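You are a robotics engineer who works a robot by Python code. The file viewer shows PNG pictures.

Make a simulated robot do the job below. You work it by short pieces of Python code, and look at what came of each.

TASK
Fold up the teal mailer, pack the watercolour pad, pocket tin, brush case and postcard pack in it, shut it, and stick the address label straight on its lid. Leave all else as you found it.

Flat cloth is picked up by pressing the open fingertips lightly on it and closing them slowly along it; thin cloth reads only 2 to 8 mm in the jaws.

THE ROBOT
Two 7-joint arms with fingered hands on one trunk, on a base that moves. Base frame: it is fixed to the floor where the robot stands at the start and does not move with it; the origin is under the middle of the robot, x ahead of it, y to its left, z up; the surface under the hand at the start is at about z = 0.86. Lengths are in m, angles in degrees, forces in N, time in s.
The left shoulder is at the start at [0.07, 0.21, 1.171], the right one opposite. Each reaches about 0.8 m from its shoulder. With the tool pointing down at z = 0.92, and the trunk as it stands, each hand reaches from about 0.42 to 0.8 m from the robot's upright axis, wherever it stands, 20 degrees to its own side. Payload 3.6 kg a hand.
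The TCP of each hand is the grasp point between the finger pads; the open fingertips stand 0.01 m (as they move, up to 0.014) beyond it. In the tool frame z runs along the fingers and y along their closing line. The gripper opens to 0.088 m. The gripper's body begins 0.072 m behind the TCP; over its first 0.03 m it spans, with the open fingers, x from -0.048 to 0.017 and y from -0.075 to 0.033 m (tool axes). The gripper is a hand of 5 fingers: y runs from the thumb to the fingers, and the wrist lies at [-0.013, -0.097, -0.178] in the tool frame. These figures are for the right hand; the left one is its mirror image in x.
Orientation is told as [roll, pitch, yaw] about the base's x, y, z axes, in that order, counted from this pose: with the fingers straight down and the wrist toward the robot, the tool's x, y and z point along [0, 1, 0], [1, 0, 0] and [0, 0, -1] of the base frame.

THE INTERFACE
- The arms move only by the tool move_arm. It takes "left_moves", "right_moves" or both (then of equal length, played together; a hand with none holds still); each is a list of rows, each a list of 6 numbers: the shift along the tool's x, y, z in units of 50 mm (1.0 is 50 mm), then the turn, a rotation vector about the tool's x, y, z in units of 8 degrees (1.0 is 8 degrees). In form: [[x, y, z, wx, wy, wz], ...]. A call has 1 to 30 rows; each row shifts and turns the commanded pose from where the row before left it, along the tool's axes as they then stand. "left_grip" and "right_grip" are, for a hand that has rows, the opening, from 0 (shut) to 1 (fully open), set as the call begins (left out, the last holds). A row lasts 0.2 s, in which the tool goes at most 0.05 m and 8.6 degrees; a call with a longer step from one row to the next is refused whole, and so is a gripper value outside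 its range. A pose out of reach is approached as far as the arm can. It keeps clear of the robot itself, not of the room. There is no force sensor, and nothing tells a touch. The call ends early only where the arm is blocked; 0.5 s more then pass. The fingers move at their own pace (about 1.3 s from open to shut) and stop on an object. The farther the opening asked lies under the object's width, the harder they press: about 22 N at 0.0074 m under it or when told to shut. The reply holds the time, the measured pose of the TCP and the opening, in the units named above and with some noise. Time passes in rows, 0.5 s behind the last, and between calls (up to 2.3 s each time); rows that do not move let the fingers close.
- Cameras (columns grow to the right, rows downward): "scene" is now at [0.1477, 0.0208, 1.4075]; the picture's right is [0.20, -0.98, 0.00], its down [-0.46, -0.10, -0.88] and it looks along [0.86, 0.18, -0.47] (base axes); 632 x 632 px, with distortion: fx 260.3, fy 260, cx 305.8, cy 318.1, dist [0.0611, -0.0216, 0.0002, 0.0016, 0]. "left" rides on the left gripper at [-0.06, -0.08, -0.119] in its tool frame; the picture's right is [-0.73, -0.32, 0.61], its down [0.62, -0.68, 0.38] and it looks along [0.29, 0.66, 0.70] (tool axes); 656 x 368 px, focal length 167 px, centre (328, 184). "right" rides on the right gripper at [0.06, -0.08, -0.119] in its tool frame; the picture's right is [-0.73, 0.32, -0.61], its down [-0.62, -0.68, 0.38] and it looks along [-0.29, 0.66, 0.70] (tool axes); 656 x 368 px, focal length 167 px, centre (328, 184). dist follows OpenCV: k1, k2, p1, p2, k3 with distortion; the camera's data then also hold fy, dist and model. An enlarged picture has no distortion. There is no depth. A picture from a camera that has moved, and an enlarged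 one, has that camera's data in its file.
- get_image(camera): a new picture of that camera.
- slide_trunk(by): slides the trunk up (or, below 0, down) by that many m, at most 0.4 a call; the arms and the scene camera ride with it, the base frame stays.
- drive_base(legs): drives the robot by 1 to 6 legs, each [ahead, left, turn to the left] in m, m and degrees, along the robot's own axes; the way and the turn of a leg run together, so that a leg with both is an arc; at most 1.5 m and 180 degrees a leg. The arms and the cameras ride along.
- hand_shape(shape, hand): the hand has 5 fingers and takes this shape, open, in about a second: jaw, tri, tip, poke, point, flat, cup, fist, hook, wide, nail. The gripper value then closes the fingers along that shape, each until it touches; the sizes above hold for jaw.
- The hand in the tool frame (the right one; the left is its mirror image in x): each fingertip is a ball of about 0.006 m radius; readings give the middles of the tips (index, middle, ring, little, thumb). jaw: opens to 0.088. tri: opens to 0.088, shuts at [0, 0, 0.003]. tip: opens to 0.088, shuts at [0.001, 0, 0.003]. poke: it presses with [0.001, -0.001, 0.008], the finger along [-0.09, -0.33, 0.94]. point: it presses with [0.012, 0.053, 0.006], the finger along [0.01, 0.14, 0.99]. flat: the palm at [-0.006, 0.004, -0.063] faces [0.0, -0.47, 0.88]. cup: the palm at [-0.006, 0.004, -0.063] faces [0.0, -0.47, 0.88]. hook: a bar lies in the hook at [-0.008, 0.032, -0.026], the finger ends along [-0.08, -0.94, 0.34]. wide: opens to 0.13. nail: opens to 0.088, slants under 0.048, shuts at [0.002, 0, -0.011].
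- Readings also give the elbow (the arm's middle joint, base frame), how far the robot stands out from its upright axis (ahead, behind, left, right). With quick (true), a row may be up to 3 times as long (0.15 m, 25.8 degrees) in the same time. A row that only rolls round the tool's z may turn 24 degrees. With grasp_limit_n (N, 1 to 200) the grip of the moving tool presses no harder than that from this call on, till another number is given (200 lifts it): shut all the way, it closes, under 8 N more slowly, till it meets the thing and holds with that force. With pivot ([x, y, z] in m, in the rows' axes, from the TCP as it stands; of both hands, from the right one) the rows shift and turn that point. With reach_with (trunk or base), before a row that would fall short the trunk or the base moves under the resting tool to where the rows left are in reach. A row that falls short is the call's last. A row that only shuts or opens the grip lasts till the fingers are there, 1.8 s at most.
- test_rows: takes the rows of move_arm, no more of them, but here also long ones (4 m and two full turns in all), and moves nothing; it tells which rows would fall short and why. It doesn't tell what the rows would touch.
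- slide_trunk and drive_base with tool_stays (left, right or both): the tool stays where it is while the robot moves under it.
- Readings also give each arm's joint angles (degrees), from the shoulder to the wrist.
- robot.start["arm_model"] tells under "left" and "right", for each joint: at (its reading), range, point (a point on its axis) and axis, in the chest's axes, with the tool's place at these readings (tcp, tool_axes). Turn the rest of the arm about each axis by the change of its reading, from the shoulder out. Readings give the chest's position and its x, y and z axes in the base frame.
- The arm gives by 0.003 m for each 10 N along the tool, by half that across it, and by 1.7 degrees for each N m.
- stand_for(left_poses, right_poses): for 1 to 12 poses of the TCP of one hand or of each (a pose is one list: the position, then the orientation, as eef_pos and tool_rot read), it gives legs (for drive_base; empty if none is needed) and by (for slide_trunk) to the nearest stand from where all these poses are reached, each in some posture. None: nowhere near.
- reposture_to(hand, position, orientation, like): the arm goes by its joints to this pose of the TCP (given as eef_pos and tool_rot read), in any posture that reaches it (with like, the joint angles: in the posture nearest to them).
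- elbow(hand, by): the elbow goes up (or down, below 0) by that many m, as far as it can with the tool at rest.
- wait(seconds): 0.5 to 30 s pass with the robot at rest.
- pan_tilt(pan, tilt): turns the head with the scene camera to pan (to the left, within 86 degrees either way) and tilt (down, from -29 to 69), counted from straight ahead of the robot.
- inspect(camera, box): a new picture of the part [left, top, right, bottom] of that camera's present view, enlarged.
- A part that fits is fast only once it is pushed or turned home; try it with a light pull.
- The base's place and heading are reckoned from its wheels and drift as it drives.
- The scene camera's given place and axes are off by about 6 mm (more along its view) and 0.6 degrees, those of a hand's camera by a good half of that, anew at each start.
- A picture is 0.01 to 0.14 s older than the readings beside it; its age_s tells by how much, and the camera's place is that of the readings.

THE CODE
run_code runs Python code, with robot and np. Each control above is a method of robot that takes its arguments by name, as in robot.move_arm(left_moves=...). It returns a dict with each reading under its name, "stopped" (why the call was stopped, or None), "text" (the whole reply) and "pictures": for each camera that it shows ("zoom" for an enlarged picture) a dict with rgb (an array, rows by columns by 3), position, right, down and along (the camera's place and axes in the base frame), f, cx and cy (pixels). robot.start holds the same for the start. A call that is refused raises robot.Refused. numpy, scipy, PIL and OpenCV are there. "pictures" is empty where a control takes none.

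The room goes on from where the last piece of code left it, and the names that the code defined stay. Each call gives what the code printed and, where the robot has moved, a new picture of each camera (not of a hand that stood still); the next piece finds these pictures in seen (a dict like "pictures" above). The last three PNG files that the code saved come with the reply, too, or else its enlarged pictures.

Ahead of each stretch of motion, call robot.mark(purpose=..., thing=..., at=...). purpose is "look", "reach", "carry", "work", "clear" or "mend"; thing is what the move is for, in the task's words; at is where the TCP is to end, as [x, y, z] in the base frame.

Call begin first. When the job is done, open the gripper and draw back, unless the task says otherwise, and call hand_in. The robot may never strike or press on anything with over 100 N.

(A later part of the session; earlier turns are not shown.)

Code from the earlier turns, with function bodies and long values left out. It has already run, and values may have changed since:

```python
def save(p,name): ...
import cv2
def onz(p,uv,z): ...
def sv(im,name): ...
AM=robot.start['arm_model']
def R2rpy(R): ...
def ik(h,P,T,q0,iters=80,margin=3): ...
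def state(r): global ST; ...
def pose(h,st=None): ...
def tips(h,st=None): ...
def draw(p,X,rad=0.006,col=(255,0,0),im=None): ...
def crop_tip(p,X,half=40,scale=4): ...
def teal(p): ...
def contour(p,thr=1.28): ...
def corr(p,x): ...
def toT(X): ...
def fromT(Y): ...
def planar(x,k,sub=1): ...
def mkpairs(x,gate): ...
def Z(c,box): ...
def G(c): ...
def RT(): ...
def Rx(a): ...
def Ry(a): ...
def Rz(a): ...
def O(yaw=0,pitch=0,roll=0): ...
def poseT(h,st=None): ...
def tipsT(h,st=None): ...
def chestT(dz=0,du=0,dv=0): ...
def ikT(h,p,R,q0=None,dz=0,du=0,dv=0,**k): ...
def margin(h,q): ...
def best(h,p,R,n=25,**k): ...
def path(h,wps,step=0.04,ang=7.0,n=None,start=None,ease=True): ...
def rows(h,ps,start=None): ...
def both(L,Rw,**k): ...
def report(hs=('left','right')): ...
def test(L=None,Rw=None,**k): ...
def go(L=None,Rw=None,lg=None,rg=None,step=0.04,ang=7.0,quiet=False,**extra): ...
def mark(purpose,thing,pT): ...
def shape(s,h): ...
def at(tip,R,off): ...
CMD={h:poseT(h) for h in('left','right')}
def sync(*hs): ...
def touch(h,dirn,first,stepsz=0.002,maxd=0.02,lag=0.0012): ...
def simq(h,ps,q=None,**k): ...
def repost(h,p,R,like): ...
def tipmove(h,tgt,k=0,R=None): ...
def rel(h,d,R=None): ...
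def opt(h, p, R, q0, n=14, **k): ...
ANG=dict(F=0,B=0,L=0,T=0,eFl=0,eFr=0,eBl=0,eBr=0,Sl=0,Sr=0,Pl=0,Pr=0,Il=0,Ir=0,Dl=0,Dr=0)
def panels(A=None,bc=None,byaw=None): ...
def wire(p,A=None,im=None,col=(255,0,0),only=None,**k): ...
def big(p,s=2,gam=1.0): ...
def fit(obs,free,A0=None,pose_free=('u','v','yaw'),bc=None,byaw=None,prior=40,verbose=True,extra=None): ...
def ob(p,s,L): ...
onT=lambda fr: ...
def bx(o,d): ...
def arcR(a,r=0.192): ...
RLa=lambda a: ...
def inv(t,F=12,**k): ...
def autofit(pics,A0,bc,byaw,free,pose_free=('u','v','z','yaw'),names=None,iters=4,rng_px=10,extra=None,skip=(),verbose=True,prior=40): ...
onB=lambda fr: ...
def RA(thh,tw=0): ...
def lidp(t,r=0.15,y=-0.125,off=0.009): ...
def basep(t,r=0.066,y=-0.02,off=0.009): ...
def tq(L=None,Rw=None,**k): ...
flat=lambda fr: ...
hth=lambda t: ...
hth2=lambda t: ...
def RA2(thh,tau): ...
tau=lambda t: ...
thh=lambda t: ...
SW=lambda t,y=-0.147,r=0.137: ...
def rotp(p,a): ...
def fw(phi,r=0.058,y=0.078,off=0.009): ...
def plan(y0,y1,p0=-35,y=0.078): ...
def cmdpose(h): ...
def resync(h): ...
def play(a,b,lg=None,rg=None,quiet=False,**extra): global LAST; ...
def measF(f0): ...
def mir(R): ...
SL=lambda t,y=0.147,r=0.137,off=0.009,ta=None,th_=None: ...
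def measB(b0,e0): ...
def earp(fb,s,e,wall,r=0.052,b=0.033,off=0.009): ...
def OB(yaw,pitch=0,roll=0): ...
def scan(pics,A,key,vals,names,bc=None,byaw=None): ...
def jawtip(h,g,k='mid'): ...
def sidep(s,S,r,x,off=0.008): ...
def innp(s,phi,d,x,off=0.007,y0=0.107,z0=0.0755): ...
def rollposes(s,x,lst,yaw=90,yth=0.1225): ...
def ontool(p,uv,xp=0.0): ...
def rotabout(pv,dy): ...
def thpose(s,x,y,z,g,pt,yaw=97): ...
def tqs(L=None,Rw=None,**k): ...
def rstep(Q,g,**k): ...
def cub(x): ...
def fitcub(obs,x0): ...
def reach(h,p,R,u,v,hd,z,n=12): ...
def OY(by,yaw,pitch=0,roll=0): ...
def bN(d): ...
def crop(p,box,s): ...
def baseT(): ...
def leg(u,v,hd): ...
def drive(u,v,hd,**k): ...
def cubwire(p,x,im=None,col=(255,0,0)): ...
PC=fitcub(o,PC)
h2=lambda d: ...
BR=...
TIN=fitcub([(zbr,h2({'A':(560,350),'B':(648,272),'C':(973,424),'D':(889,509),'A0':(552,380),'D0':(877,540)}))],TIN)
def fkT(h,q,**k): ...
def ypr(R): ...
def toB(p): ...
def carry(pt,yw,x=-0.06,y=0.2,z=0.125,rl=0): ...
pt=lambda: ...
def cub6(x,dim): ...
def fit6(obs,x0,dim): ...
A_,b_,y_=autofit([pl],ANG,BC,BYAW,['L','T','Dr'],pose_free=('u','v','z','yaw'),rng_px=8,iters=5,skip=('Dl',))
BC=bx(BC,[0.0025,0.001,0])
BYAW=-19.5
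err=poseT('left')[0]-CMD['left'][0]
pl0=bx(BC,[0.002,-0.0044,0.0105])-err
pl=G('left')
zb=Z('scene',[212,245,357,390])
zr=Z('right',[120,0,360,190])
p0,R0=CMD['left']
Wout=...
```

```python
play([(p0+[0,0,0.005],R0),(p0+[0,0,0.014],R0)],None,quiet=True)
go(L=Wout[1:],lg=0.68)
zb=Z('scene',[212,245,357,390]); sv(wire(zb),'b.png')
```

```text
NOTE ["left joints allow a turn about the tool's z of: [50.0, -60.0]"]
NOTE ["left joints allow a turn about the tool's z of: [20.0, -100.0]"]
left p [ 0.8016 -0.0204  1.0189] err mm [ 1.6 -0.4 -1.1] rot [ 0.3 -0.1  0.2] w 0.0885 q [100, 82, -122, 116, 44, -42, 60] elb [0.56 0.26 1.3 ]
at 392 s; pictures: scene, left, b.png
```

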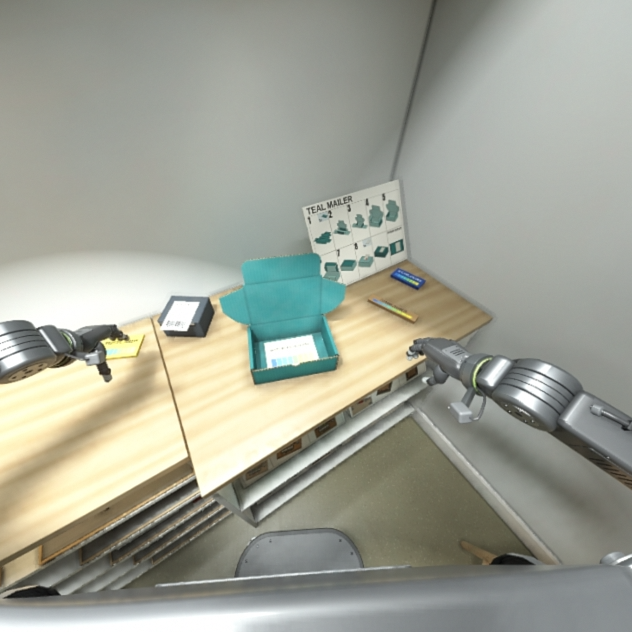

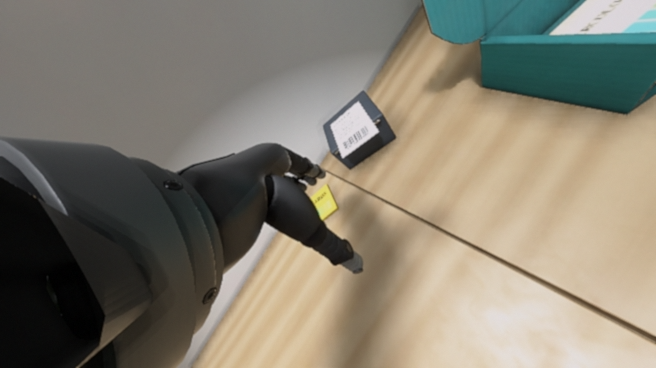

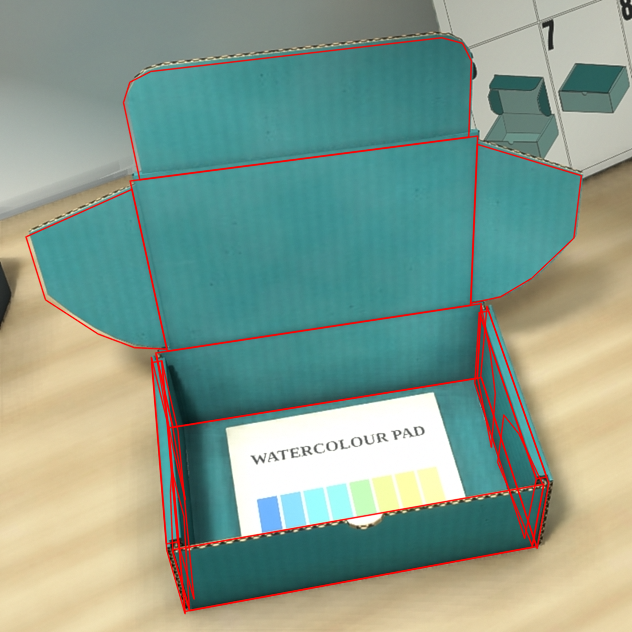

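```python
labpics=dict(s=Z('scene',[135,265,240,370]),l=Z('left',[305,85,415,175]))
save(labpics['s'],'a.png'); save(labpics['l'],'b.png')
poses=[([TIN[0],TIN[1],0.868],O(TIN[2]-90)),([BR[0],BR[1],0.868],O(BR[2]-90)),([BR[0],BR[1],0.96],O(BR[2]-90)),(bx(BC,[0,0,0.11]),OB(0)),(bx(BC,[-0.02,0,0.02]),OB(0))]
import time; t0=time.time()
def standscan(h,poses,u,v,hd,z,seed):
    c=np.array([u,v,z]); C=Rz(hd); q=np.array(seed,float); out=[]
    for p,R in poses:
        q,e=ik(h,C.T@(np.array(p)-c),C.T@R,q)
        out.append((margin(h,q) if e<1e-3 else -e*1e3,q.round().astype(int).tolist()))
    return out
print(AM['right']['range'])
R_=[]
for u in (0.17,0.22):
  for v in (-0.28,-0.34,-0.40):
    for hd in (-20,-10,0,10):
      for z in (1.2,1.3):
        for seed in ([75,20,-100,60,45,-60,110],):
            o=standscan('right',poses,u,v,hd,z,seed); R_.append((min(m for m,_ in o),u,v,hd,z,o))
R_.sort(key=lambda t:-t[0])
for r_ in R_[:8]: print(np.round(r_[:5],2),[(round(m),q) for m,q in r_[5]])
print(time.time()-t0)
```

```text
[[-66.0, 170.0], [-23.0, 147.0], [-147.0, 147.0], [2.0, 144.0], [-164.0, 164.0], [-81.0, 81.0], [-172.0, 172.0]]
[ 7.7   0.22 -0.34  0.    1.3 ] [(17, [62, 40, -101, 19, 69, -43, 77]), (13, [71, 61, -112, 91, 39, -68, 126]), (8, [97, 66, -130, 103, 48, -73, 124]), (8, [99, 14, -129, 109, 50, -73, 130]), (10, [86, 8, -134, 101, 41, -71, 137])]
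[ 4.56  0.22 -0.4   0.    1.3 ] [(28, [67, 48, -105, 47, 55, -53, 99]), (5, [69, 56, -110, 96, 38, -76, 131]), (5, [101, 57, -136, 108, 52, -76, 135]), (8, [98, 3, -128, 101, 57, -73, 131]), (11, [86, -3, -134, 93, 49, -70, 138])]
[ 4.04  0.22 -0.34 10.    1.3 ] [(39, [62, 61, -108, 41, 67, -42, 91]), (15, [69, 75, -115, 97, 37, -66, 131]), (4, [80, 86, -110, 110, 42, -77, 120]), (5, [100, 25, -133, 118, 48, -76, 137]), (7, [87, 19, -137, 109, 38, -74, 144])]
[  3.84   0.22  -0.4  -10.     1.3 ] [(20, [66, 25, -101, 22, 58, -50, 85]), (5, [70, 41, -109, 87, 40, -76, 126]), (4, [94, 43, -126, 99, 53, -77, 129]), (10, [95, -7, -124, 92, 57, -71, 123]), (11, [83, -12, -131, 83, 49, -68, 129])]
[ 3.77  0.17 -0.4   0.    1.2 ] [(19, [77, 46, -102, 44, 59, -62, 88]), (4, [94, 53, -124, 96, 54, -77, 126]), (4, [118, 51, -141, 103, 67, -77, 123]), (10, [109, 6, -122, 97, 70, -71, 116]), (12, [100, 1, -129, 95, 61, -69, 126])]
[  3.72   0.22  -0.4  -10.     1.2 ] [(16, [79, 40, -102, 52, 55, -65, 92]), (9, [103, 38, -138, 100, 59, -71, 134]), (4, [115, 42, -136, 106, 67, -77, 126]), (9, [110, -5, -118, 98, 70, -72, 119]), (11, [100, -10, -126, 96, 61, -70, 128])]
[ 3.53  0.17 -0.4  10.    1.3 ] [(32, [63, 51, -104, 34, 65, -48, 92]), (10, [69, 64, -111, 91, 42, -71, 131]), (4, [96, 70, -129, 104, 50, -77, 128]), (7, [96, 17, -126, 101, 54, -74, 127]), (10, [84, 12, -130, 92, 46, -71, 133])]
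[  3.52   0.22  -0.34 -10.     1.2 ] [(24, [77, 36, -100, 32, 61, -57, 77]), (5, [89, 52, -117, 96, 49, -76, 118]), (4, [111, 52, -131, 102, 62, -77, 115]), (8, [109, 7, -119, 107, 64, -73, 117]), (9, [99, 2, -126, 104, 54, -72, 127])]
7.884580612182617
at 392 s; pictures: a.png, b.png
```

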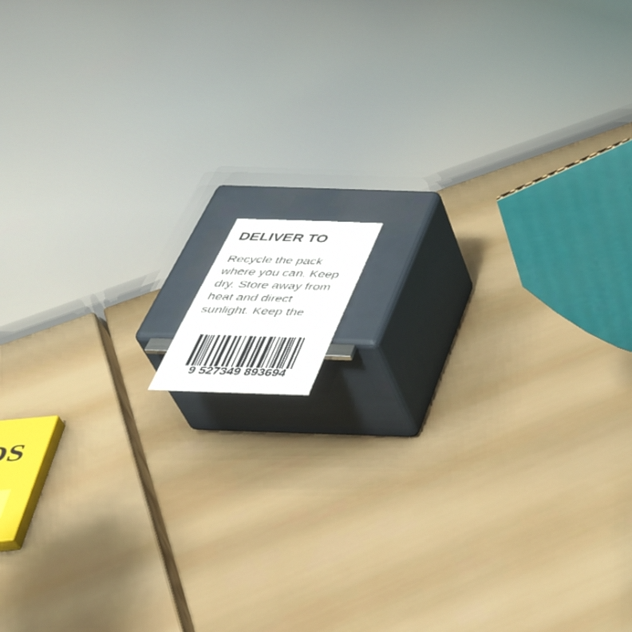

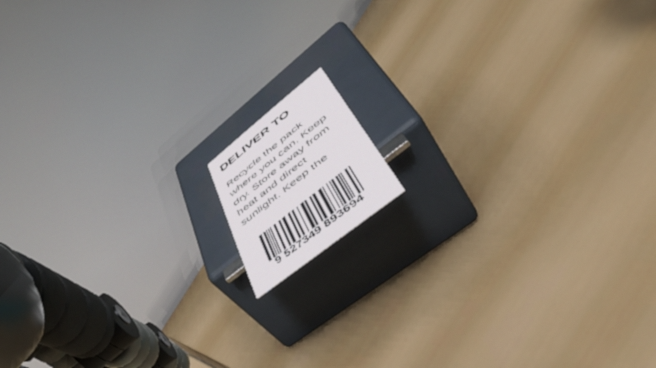

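```python
u0,v0,h0=baseT()
pr_=np.array([u0,v0,0])+Rz(h0)@[0.51,-0.54,1.0]; Rr_=O(h0-66,-5)
bs=best('right',pr_,Rr_,n=30)
for m,q,el in bs[:8]: print(round(m,1),q.round(),el.round(2))
qa=np.array(ST['right_joint angles']); qb=[q for m,q,el in bs if q[2]<0 and q[5]<0][0]
for t in np.linspace(0,1,9):
    p,R,J=fkT('right',qa+(qb-qa)*t); print(round(t,2),p.round(3),ypr(R),J[3].round(2))
Wr=[(pr_,Rr_)]; tq(Rw=Wr)
q_=simq('right',path('right',Wr))
```

```text
16.8 [101.  -2. 130.  88. -68. -12. -45.] [ 0.42 -0.5   1.34]
15.8 [  97.   70. -124.   88.   46.  -65.  105.] [ 0.14 -0.65  1.3 ]
12.5 [ 43.  -4.  53.  88. -43. -68.   8.] [ 0.35 -0.45  1.09]
12.4 [  84.   72. -107.   88. -137.   69.  -79.] [ 0.13 -0.65  1.28]
11.0 [ 105.   67. -136.   88. -131.   62.  -72.] [ 0.15 -0.65  1.32]
10.3 [ 78. -13.  99.  88. -65. -37. -19.] [ 0.44 -0.45  1.23]
9.1 [ 74. -13.  95.  88. 116.  40. 163.] [ 0.44 -0.44  1.22]
7.8 [ -58.  134.    4.   88. -117.   42.  -55.] [ 0.23 -0.63  1.39]
0.0 [ 0.431 -0.548  1.041] [-11. -15.   0.] [ 0.   -0.58  1.18]
0.12 [ 0.45  -0.549  1.014] [-18. -10.   8.] [ 0.03 -0.59  1.18]
0.25 [ 0.465 -0.554  0.989] [-25.  -4.  12.] [ 0.06 -0.6   1.18]
0.38 [ 0.474 -0.569  0.967] [-32.   2.  12.] [ 0.09 -0.61  1.19]
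0.5 [ 0.477 -0.598  0.952] [-41.   7.  10.] [ 0.11 -0.63  1.2 ]
0.62 [ 0.473 -0.642  0.944] [-52.   8.   7.] [ 0.13 -0.64  1.22]
0.75 [ 0.458 -0.7    0.948] [-65.   7.   2.] [ 0.14 -0.64  1.25]
0.88 [ 0.432 -0.768  0.967] [-79.   2.  -0.] [ 0.14 -0.65  1.28]
1.0 [ 0.392 -0.839  1.   ] [-94.  -5.   0.] [ 0.14 -0.65  1.3 ]
  T 14 every row is in reach
0 [-25  66   7 138  35 -48  35] 0.0 [ 0.   -0.58  1.18]
3 [-20  60   8 132  28 -59  44] 0.0 [ 0.01 -0.56  1.15]
6 [-11  57   5 123  23 -70  53] 0.0 [ 0.03 -0.57  1.14]
9 [  3  60  -6 110  21 -77  67] 0.0 [ 0.06 -0.59  1.15]
12 [ 34  69 -43  92  30 -78  86] 0.0 [ 0.11 -0.63  1.21]
13 [ 40  69 -50  88  32 -78  88] 0.0 [ 0.11 -0.63  1.22]
at 392 s; pictures: scene
```

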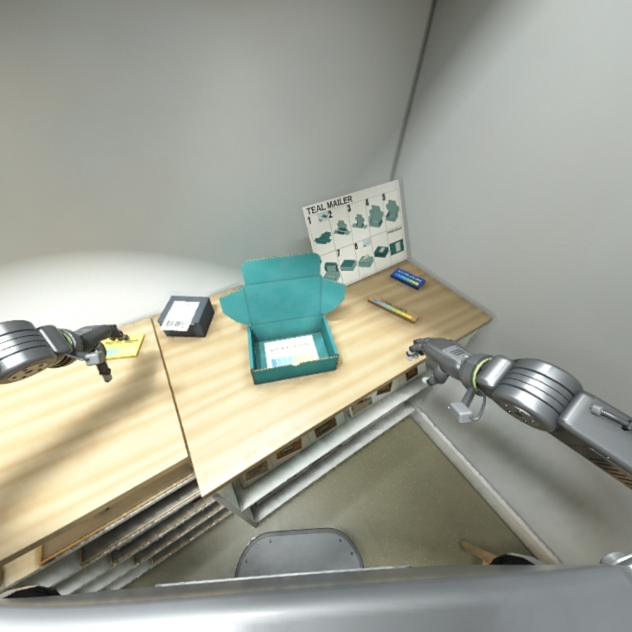

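```python
mark('reach','pocket tin',[TIN[0],TIN[1],0.87])
if go(Rw=Wr,rg=0.88):
    drive(0.22,-0.335,1.0)
    report()
```

```text
NOTE ["right joints allow a turn about the tool's z of: [0.0, -130.0]"]
right p [ 0.3918 -0.8384  1.0001] err mm [-0.2  0.9  0.1] rot [ 0.   0.1 -0.2] w 0.0782 q [32, 66, -37, 90, 28, -81, 84] elb [ 0.11 -0.62  1.19]
leg [ 0.072 -0.204 29.2  ]
None [ 0.221 -0.341  2.4  ] [0.3441, -0.2146, 1.3008]
left p [0.6858 0.0561 1.0203] err mm [0. 0. 0.] rot [0. 0. 0.] w 0.0885 q [100, 83, -122, 116, 45, -43, 60] elb [0.33 0.18 1.3 ]
right p [ 0.7522 -0.8543  1.0006] err mm [0. 0. 0.] rot [0. 0. 0.] w 0.0782 q [32, 66, -37, 90, 28, -81, 84] elb [ 0.4  -0.81  1.2 ]
at 398 s; pictures: scene, right, left
```

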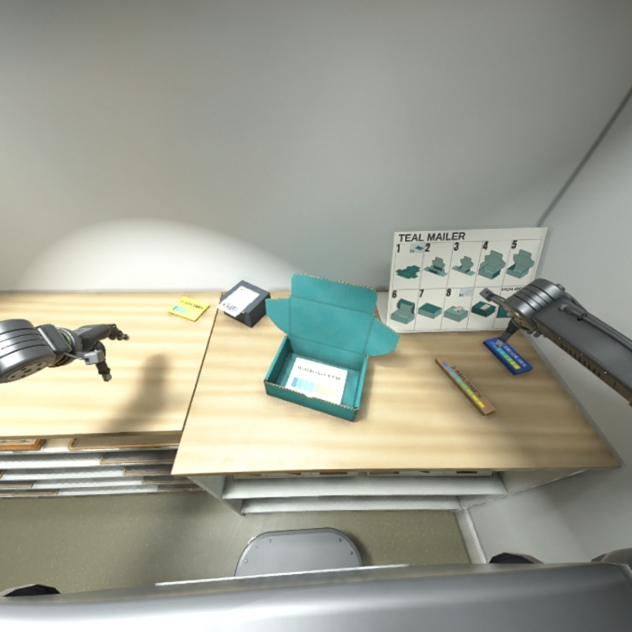

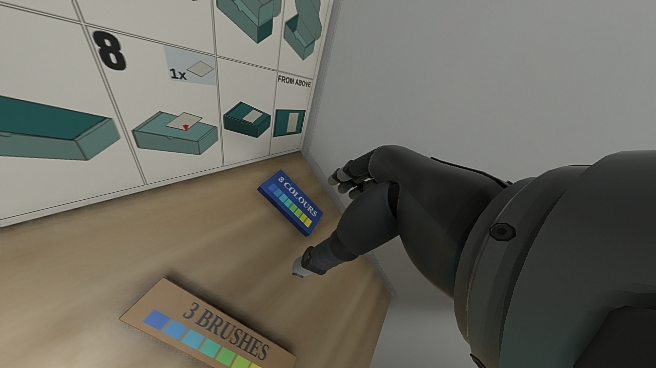

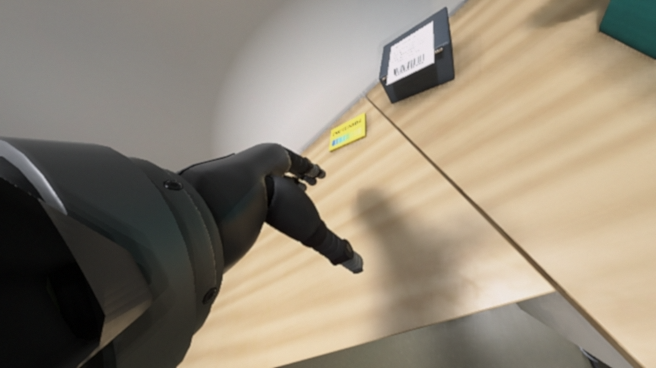

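```python
zs=Z('scene',[425,315,545,435]); zr=Z('right',[220,150,380,250]); zc=Z('right',[120,55,330,173]); pr=G('right')
sv(big({'rgb':cubwire(zs,BR,cubwire(zs,TIN))},2,1.0),'a.png'); sv(big({'rgb':cubwire(zr,TIN)},2,0.8),'b.png'); sv(big(zc,2,0.8),'c.png')
```

```text
at 398 s; pictures: a.png, b.png, c.png
```

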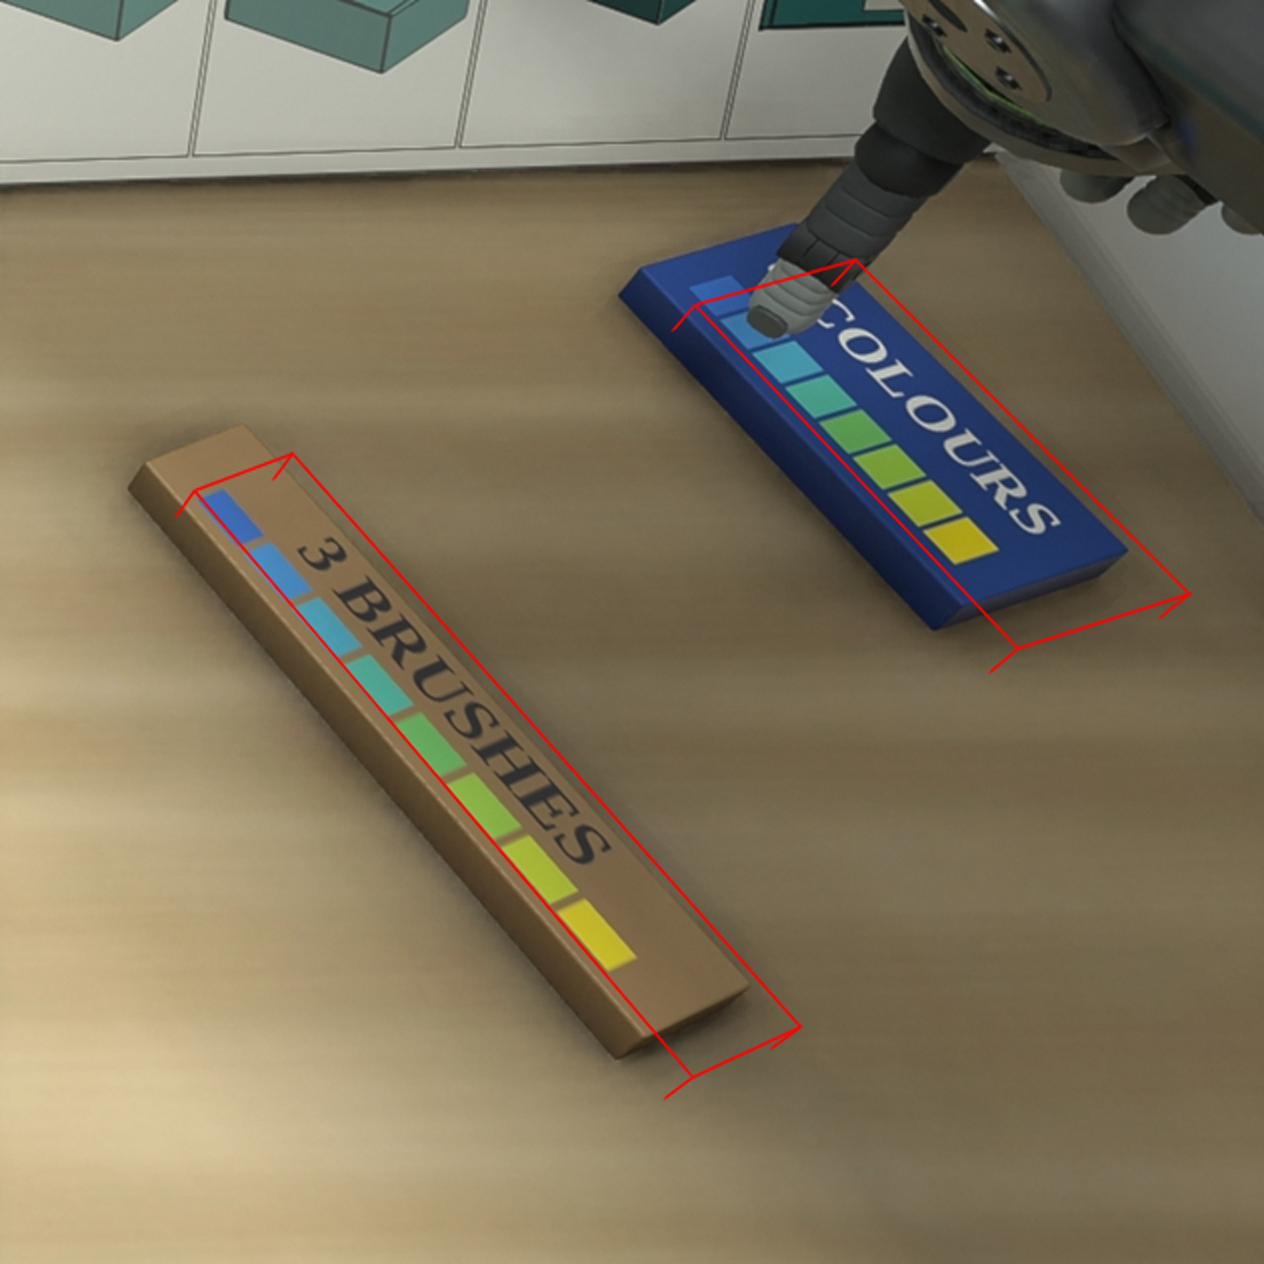

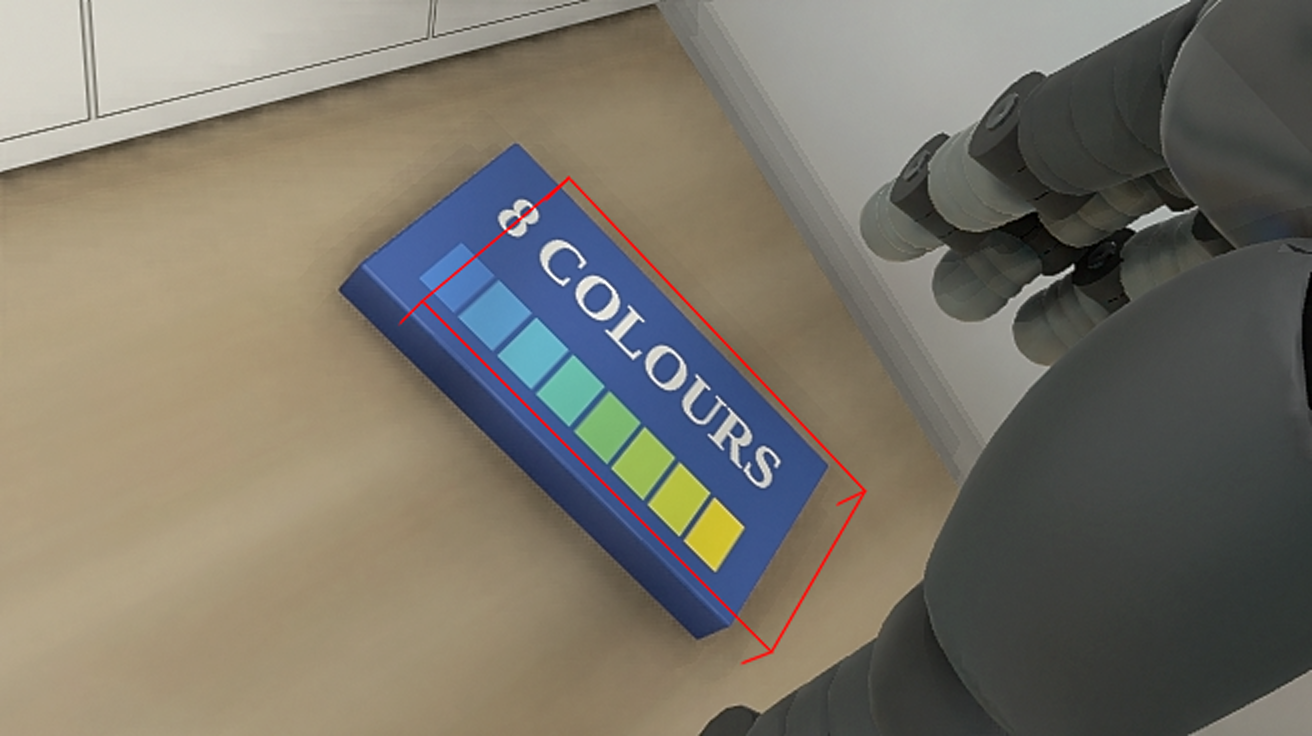

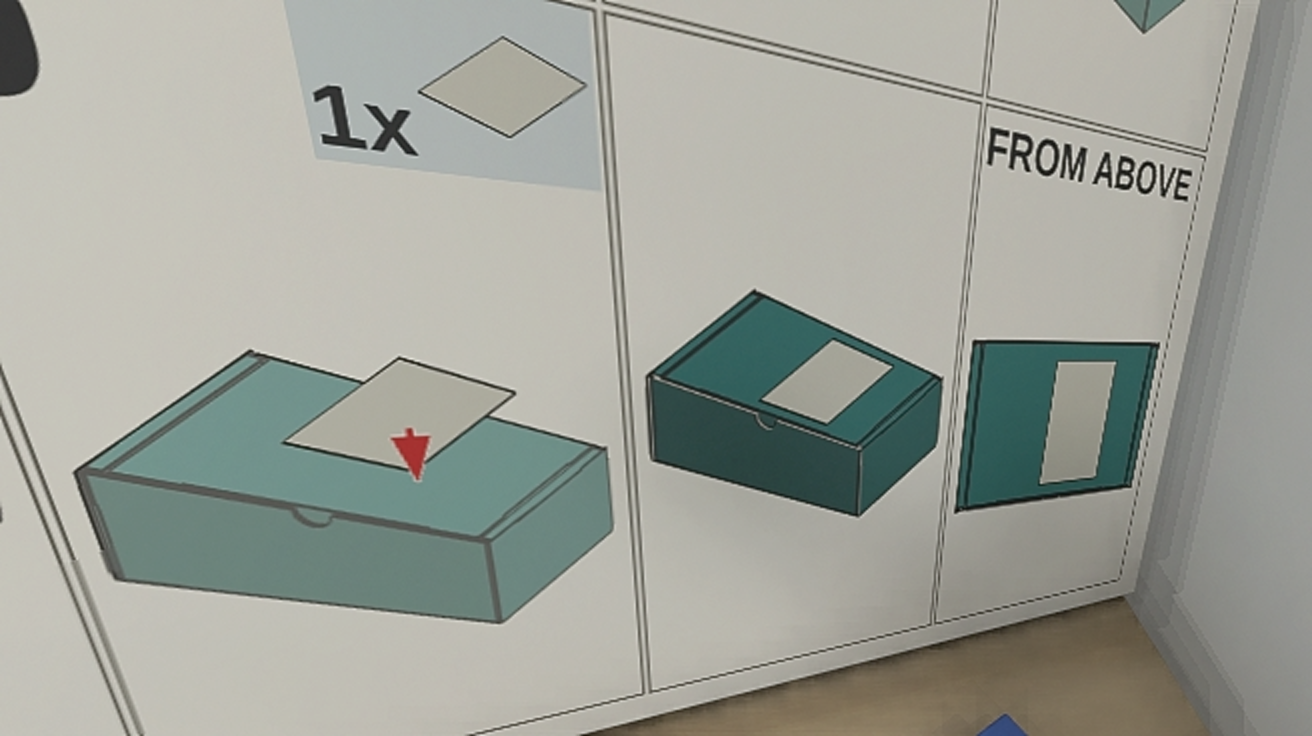

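```python
Hh=cv2.getPerspectiveTransform(np.float32([(974,340),(1160,343),(1131,487),(955,512)]),np.float32([(0.074,0.115),(0.074,-0.115),(-0.074,-0.115),(-0.074,0.115)]))
lab=cv2.perspectiveTransform(np.float32([[(1057,362),(1115,362),(1097,478),(1039,485)]]),Hh)[0]; print('label on card',lab.round(4),lab.mean(0))
o=[(zs,h2({'A':(642,267),'B':(793,223),'C':(1129,550),'D':(963,607),'A0':(618,295),'D0':(935,631)})),(zr,h2({'A':(362,263),'B':(517,143),'C':(828,465),'D':(731,625),'A0':(339,290),'D0':(698,640)}))]
TIN=fitcub(o,TIN); fitcub(o[:1],TIN); fitcub(o[1:],TIN)
o=[(zs,h2({'A':(148,463),'B':(244,423),'C':(750,987),'D':(645,1037),'A0':(128,489),'D0':(617,1059)})),(pr,{'A':(119,319),'B':(164,278)})]
BR=fitcub(o,BR); fitcub(o[:1],BR)
zb=Z('scene',[250,265,410,425]); pl=G('left')
A_,b_,y_=autofit([zb],ANG,BC+[0.004,0.007,0],BYAW+1,['L','T','Dl','Dr'],pose_free=('u','v','yaw'),rng_px=14,iters=6)
sv(wire(zb,A_,bc=b_,byaw=y_),'a.png')
print('card foot',[toT(onz(zr,np.array(uv)/2,0.858)) for uv in [(0,172),(655,5)]], 'wall',toT(onz(zr,np.array((950,480))/2,0.858)))
```

```text
label on card [[ 0.0561  0.0193]
 [ 0.0559 -0.0558]
 [-0.059  -0.0602]
 [-0.0586  0.0183]] [-0.0014 -0.0196]
[ 0.7875 -0.9363 16.8928  0.1149  0.0546  0.0136] rms mm 0.74
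[ 0.7879 -0.9361 17.0919  0.115   0.0548  0.0129] rms mm 0.3
[ 0.7871 -0.9375 16.7488  0.1152  0.0553  0.0137] rms mm 0.1
[ 0.6972 -0.7753 21.2703  0.1694  0.0332  0.013 ] rms mm 0.54
[ 0.6973 -0.775  21.3774  0.1698  0.0328  0.0132] rms mm 0.22
{'L': -1.1, 'T': -0.3, 'Dl': 1.4, 'Dr': 13.2} [ 0.7013 -0.3843  0.86  ] -18.78 n 169 med 0.21
card foot [array([[ 0.8794, -0.8466,  0.858 ]]), array([[ 0.8846, -1.0333,  0.858 ]])] wall [[ 0.7125 -1.034   0.858 ]]
at 398 s; pictures: a.png
```

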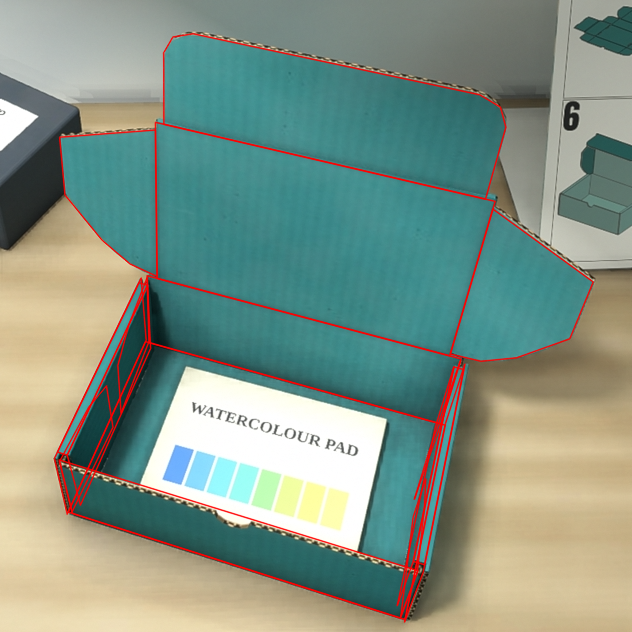

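```python
BC=b_+Rz(y_)@[0.002,0,0]; BYAW=y_; ANG.update(A_); sync(); resync('right')
Rt=O(TIN[2]-90); pt_=np.array([TIN[0],TIN[1]-0.0005,0.869])-Rt@[-0.003,0,0]
Wpick=[(pt_+[-0.003,0.008,0.05],Rt),(pt_+[0,0,0.012],Rt,0.025),(pt_,Rt,0.008)]
tinp=bx(BC,[-0.020,-0.032,0.0215])
def carryR(p0,R0,end,pt=-15):
    return [(p0+[-0.008,0.012,0.04],R0,0.02),(np.array([0.66,-0.66,0.99]),OB(-28,pt)),(bx(BC,[-0.03,-0.10,0.125]),OB(-6,pt*0.7)),(end+[0,0,0.085],OB(0,-4))]
tq(Rw=Wpick); ok,r=tqs(Rw=Wpick+carryR(pt_,Rt,tinp)+[(tinp,OB(0))]); print(r['text'])
```

```text
T 7 every row is in reach
right hand would fall short: row 16, 17 (row 16: joint 3, 6 at its end (1 is at the shoulder); short by 0.031 m and 3.0 degrees; another posture of the arm reaches the last pose; with reach_with the robot looks for a place from which the rows are in reach)
right fingertips at the last pose, as now bent (base frame): [[0.827, -0.08, 0.878], [0.828, -0.095, 0.878], [0.831, -0.108, 0.882], [0.832, -0.121, 0.896], [0.739, -0.094, 0.879]]
at 398 s; pictures: scene
```

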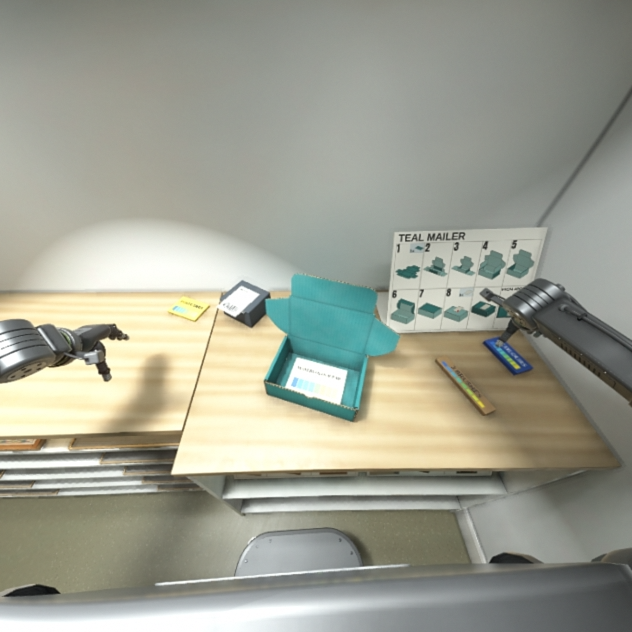

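```python
def carryR(p0,R0,end,pt=-15,yw=-10,mid=(0.67,-0.68,0.98)):
    return [(p0+[-0.008,0.012,0.04],R0,0.02),(np.array(mid),OB(yw,pt)),(bx(BC,[-0.03,-0.11,0.125]),OB(2,pt*0.7)),(end+[0,0,0.085],OB(0,-4))]
for yw in (-15,-5):
    for pt in (-8,-16,-24):
        ok,r=tqs(Rw=Wpick+carryR(pt_,Rt,tinp,pt,yw)+[(tinp,OB(0))]); print(yw,pt,ok,'' if ok else r['text'][:110])
```

```text
-15 -8 True 
-15 -16 False right hand would fall short: row 17, 18, 19 (row 17: joint 3, 6 at its end (1 is at the shoulder); short by 0.
-15 -24 False right hand would fall short: row 23 (row 23: the arm would meet the robot's body; short by 0.03 m and 5.0 degr
-5 -8 True 
-5 -16 False right hand would fall short: row 19, 20 (row 19: joint 3, 6 at its end (1 is at the shoulder); short by 0.018 
-5 -24 False right hand would fall short: row 24 (row 24: the arm would meet the robot's body; short by 0.029 m and 5.0 deg
at 398 s; pictures: scene
```

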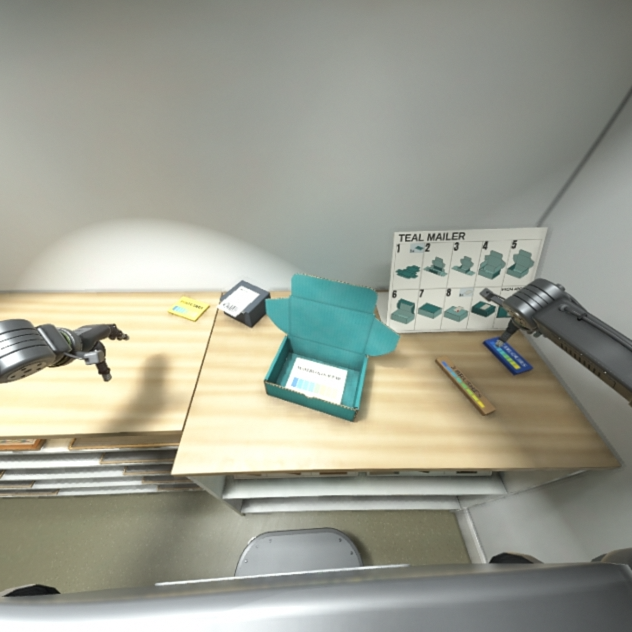

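```python
mark('reach','pocket tin',pt_)
go(Rw=Wpick,rg=0.85)
print(((tipsT('right')-[TIN[0],TIN[1],0.858])@Rz(TIN[2])).round(4))
zr=Z('right',[200,110,460,330]); sv(big({'rgb':cubwire(zr,TIN)},2,0.8),'b.png')
```

```text
NOTE ["right joints allow a turn about the tool's z of: [0.0, -40.0]"]
right p [ 0.7917 -0.9358  0.8695] err mm [1.3 0.  0.5] rot [-0.3  0.   0. ] w 0.0777 q [51, 39, -40, 20, 22, -50, 68] elb [ 0.51 -0.71  1.16]
[[ 0.0097 -0.0403  0.0063]
 [-0.0058 -0.0448  0.0083]
 [-0.0179 -0.0453  0.0124]
 [-0.0319 -0.0422  0.0242]
 [ 0.0043  0.0438  0.0083]]
at 400 s; pictures: scene, right, b.png
```

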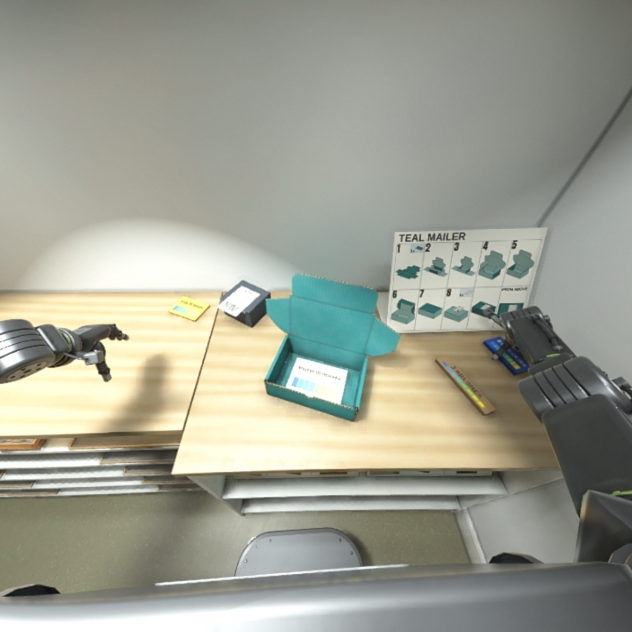

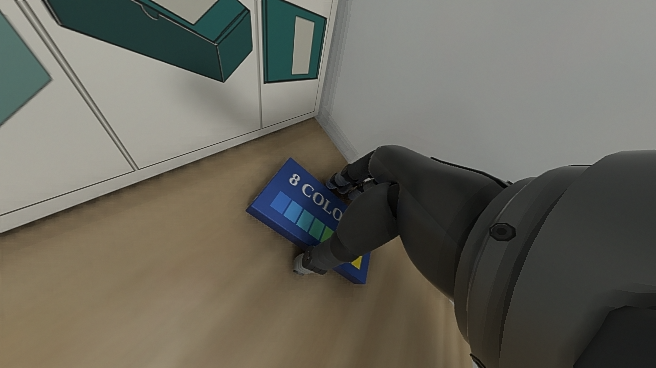

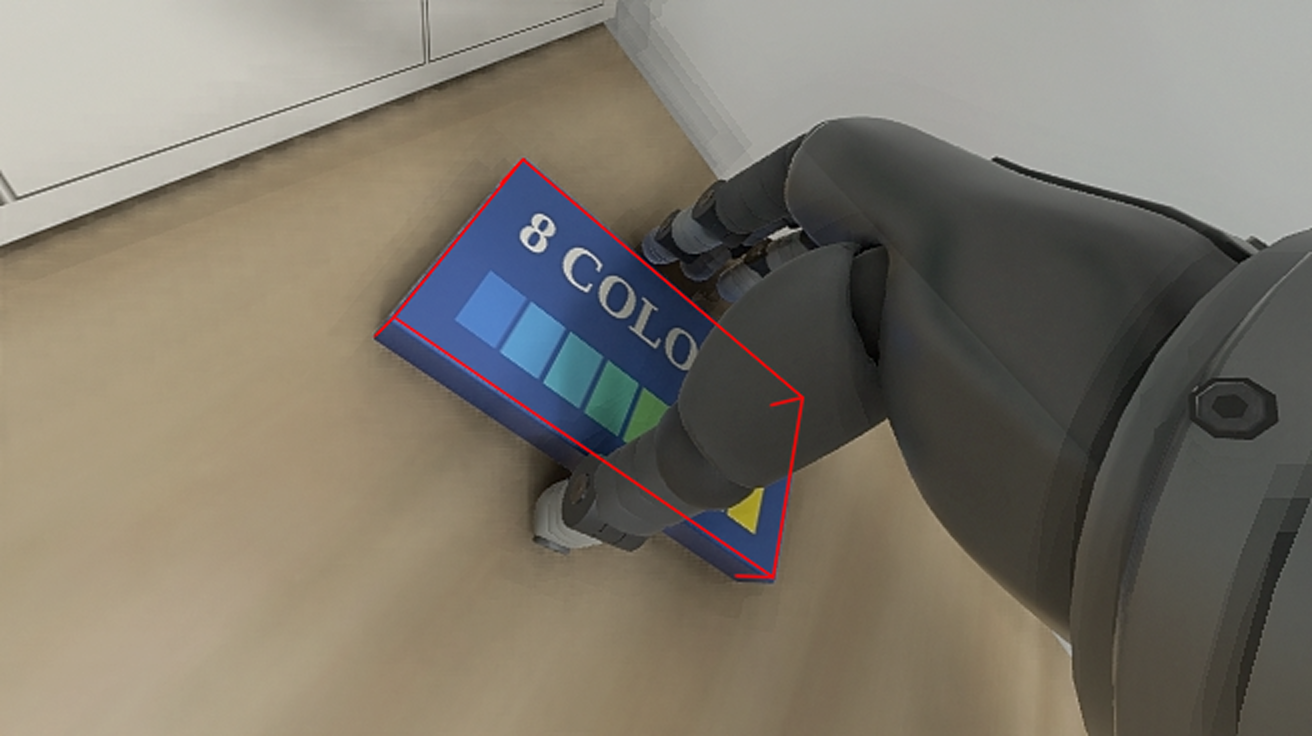

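```python
play(None,[CMD['right']],rg=0.0,grasp_limit_n=12)
print(((tipsT('right')-[TIN[0],TIN[1],0.858])@Rz(TIN[2])).round(4))
Wc=carryR(pt_,Rt,tinp,-4,-12)
ok=tq(Rw=Wc+[(tinp,OB(0))])
if ok and 0.048<ST['right_width']<0.06:
    mark('carry','pocket tin',tinp)
    go(Rw=[(pt_+[-0.001,0.002,0.012],Rt,0.008),Wc[0]])
zr=Z('right',[200,110,460,330]); sv(big({'rgb':cubwire(zr,TIN)},2,0.8),'b.png')
```

```text
NOTE ["right joints allow a turn about the tool's z of: [0.0, -40.0]"]
right p [ 0.7914 -0.9357  0.8692] err mm [1.  0.2 0.2] rot [-0.3  0.   0. ] w 0.058 q [51, 39, -40, 20, 22, -50, 68] elb [ 0.51 -0.72  1.16]
[[ 0.009  -0.0332  0.0085]
 [-0.0062 -0.0353  0.0091]
 [-0.0191 -0.0331  0.0119]
 [-0.031  -0.0296  0.0209]
 [ 0.0038  0.0352  0.0076]]
  T 20 every row is in reach
NOTE ["right joints allow a turn about the tool's z of: [20.0, -60.0]"]
right p [ 0.7836 -0.925   0.9081] err mm [ 1.2 -1.1 -0.9] rot [-0.2  0.  -0.2] w 0.0506 q [42, 49, -37, 47, 24, -65, 74] elb [ 0.47 -0.76  1.15]
at 403 s; pictures: scene, right, b.png
```

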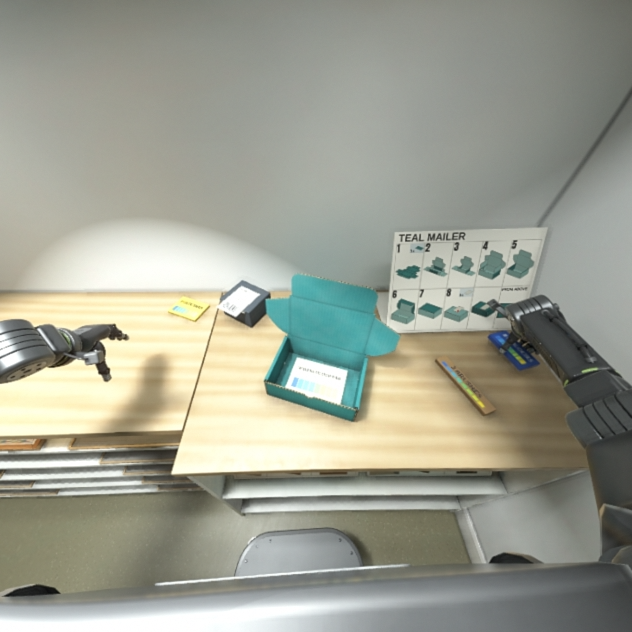

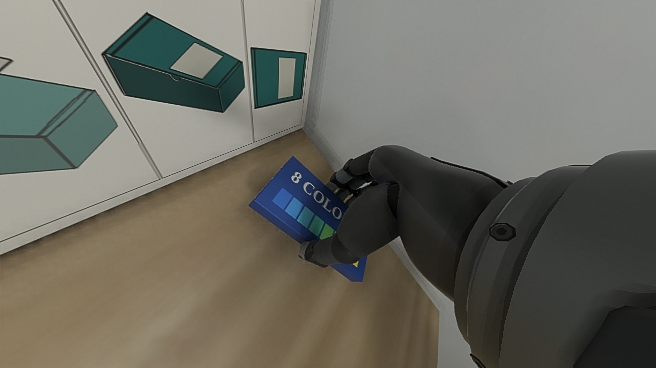

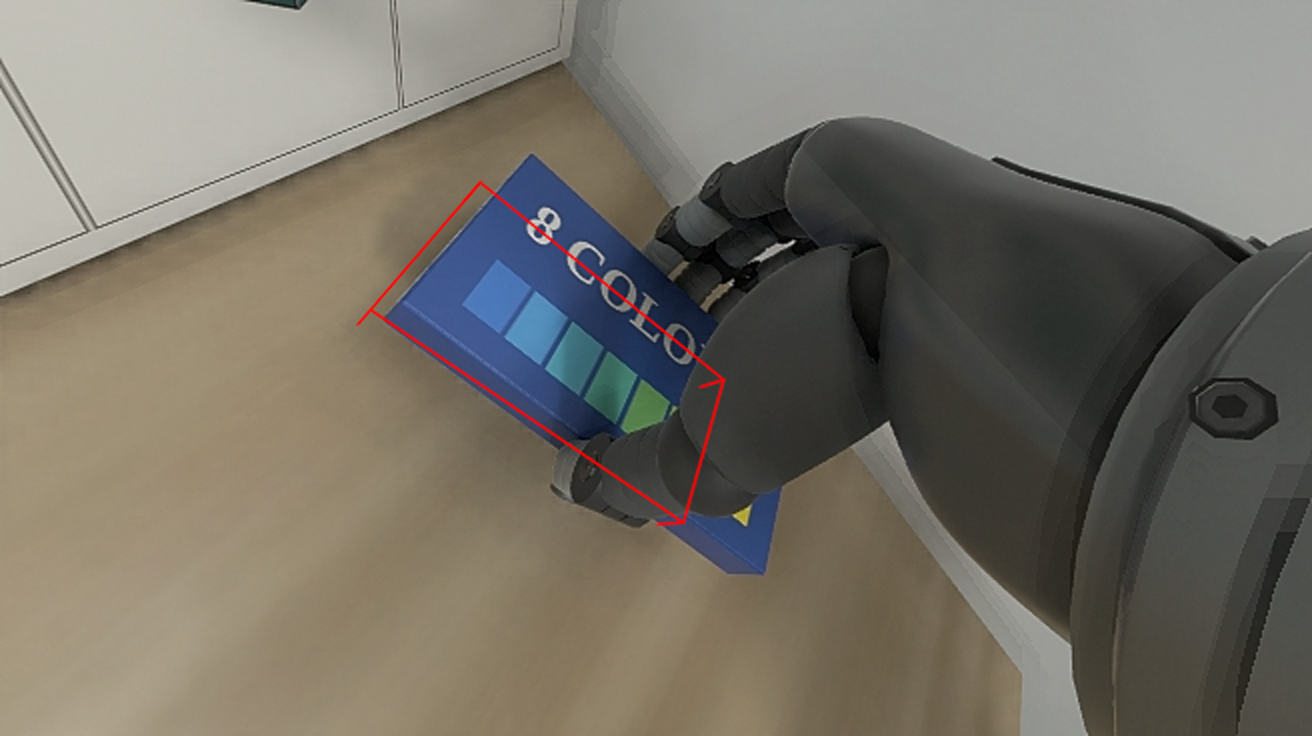

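```python
dimT=(0.115,0.055,0.013)
x6=fit6([(zr,h2({'A':(404,300),'B':(532,154),'A0':(385,324),'D':(765,574),'D0':(727,574)}))],[0.78,-0.925,0.905,17,0,0],dimT)
pR,RR=poseT('right'); Rw_=cub6(x6,dimT)[1]; inh=(RR.T@(x6[:3]-pR),RR.T@Rw_); print(inh,ST['right_fingertips'])
if tq(Rw=Wc[1:],step=0.035):
    go(Rw=Wc[1:],step=0.035)
    pr=G('right'); zb=Z('scene',[250,265,410,425])
    A_,b_,y_=autofit([pr],ANG,BC,BYAW,['L','T','Dl'],pose_free=('u','v','z','yaw'),rng_px=8,iters=5,skip=('Dr',)); print(toB(b_))
    sv(big({'rgb':wire(pr)},2,1.0),'a.png'); sv(wire(zb),'b.png')
```

```text
[ 0.7798 -0.9263  0.9006 15.5536 -2.2289  1.9343] rms mm 0.39
(array([-0.004 ,  0.0002,  0.0075]), array([[ 0.999 ,  0.0186, -0.0413],
       [ 0.0201, -0.9991,  0.0365],
       [-0.0406, -0.0372, -0.9985]])) [[0.0042, 0.0292, 0.0031], [-0.0096, 0.03, 0.0035], [-0.023, 0.0303, -0.0004], [-0.0359, 0.034, -0.0102], [0.0, -0.0329, 0.0028]]
  T 18 every row is in reach
NOTE ["right joints allow a turn about the tool's z of: [50.0, -80.0]"]
right p [ 0.6753 -0.407   0.9657] err mm [ 1.4  1.8 -0.8] rot [ 0.  0. -0.] w 0.05 q [99, 18, -134, 120, 43, -79, 140] elb [ 0.6  -0.6   1.33]
{'L': -1.2, 'T': 1.3, 'Dl': 4.2} [ 0.7026 -0.3853  0.8615] -18.58 n 183 med 0.42
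[-0.0005 -0.0006  0.0015]
at 408 s; pictures: scene, right, a.png, b.png
```

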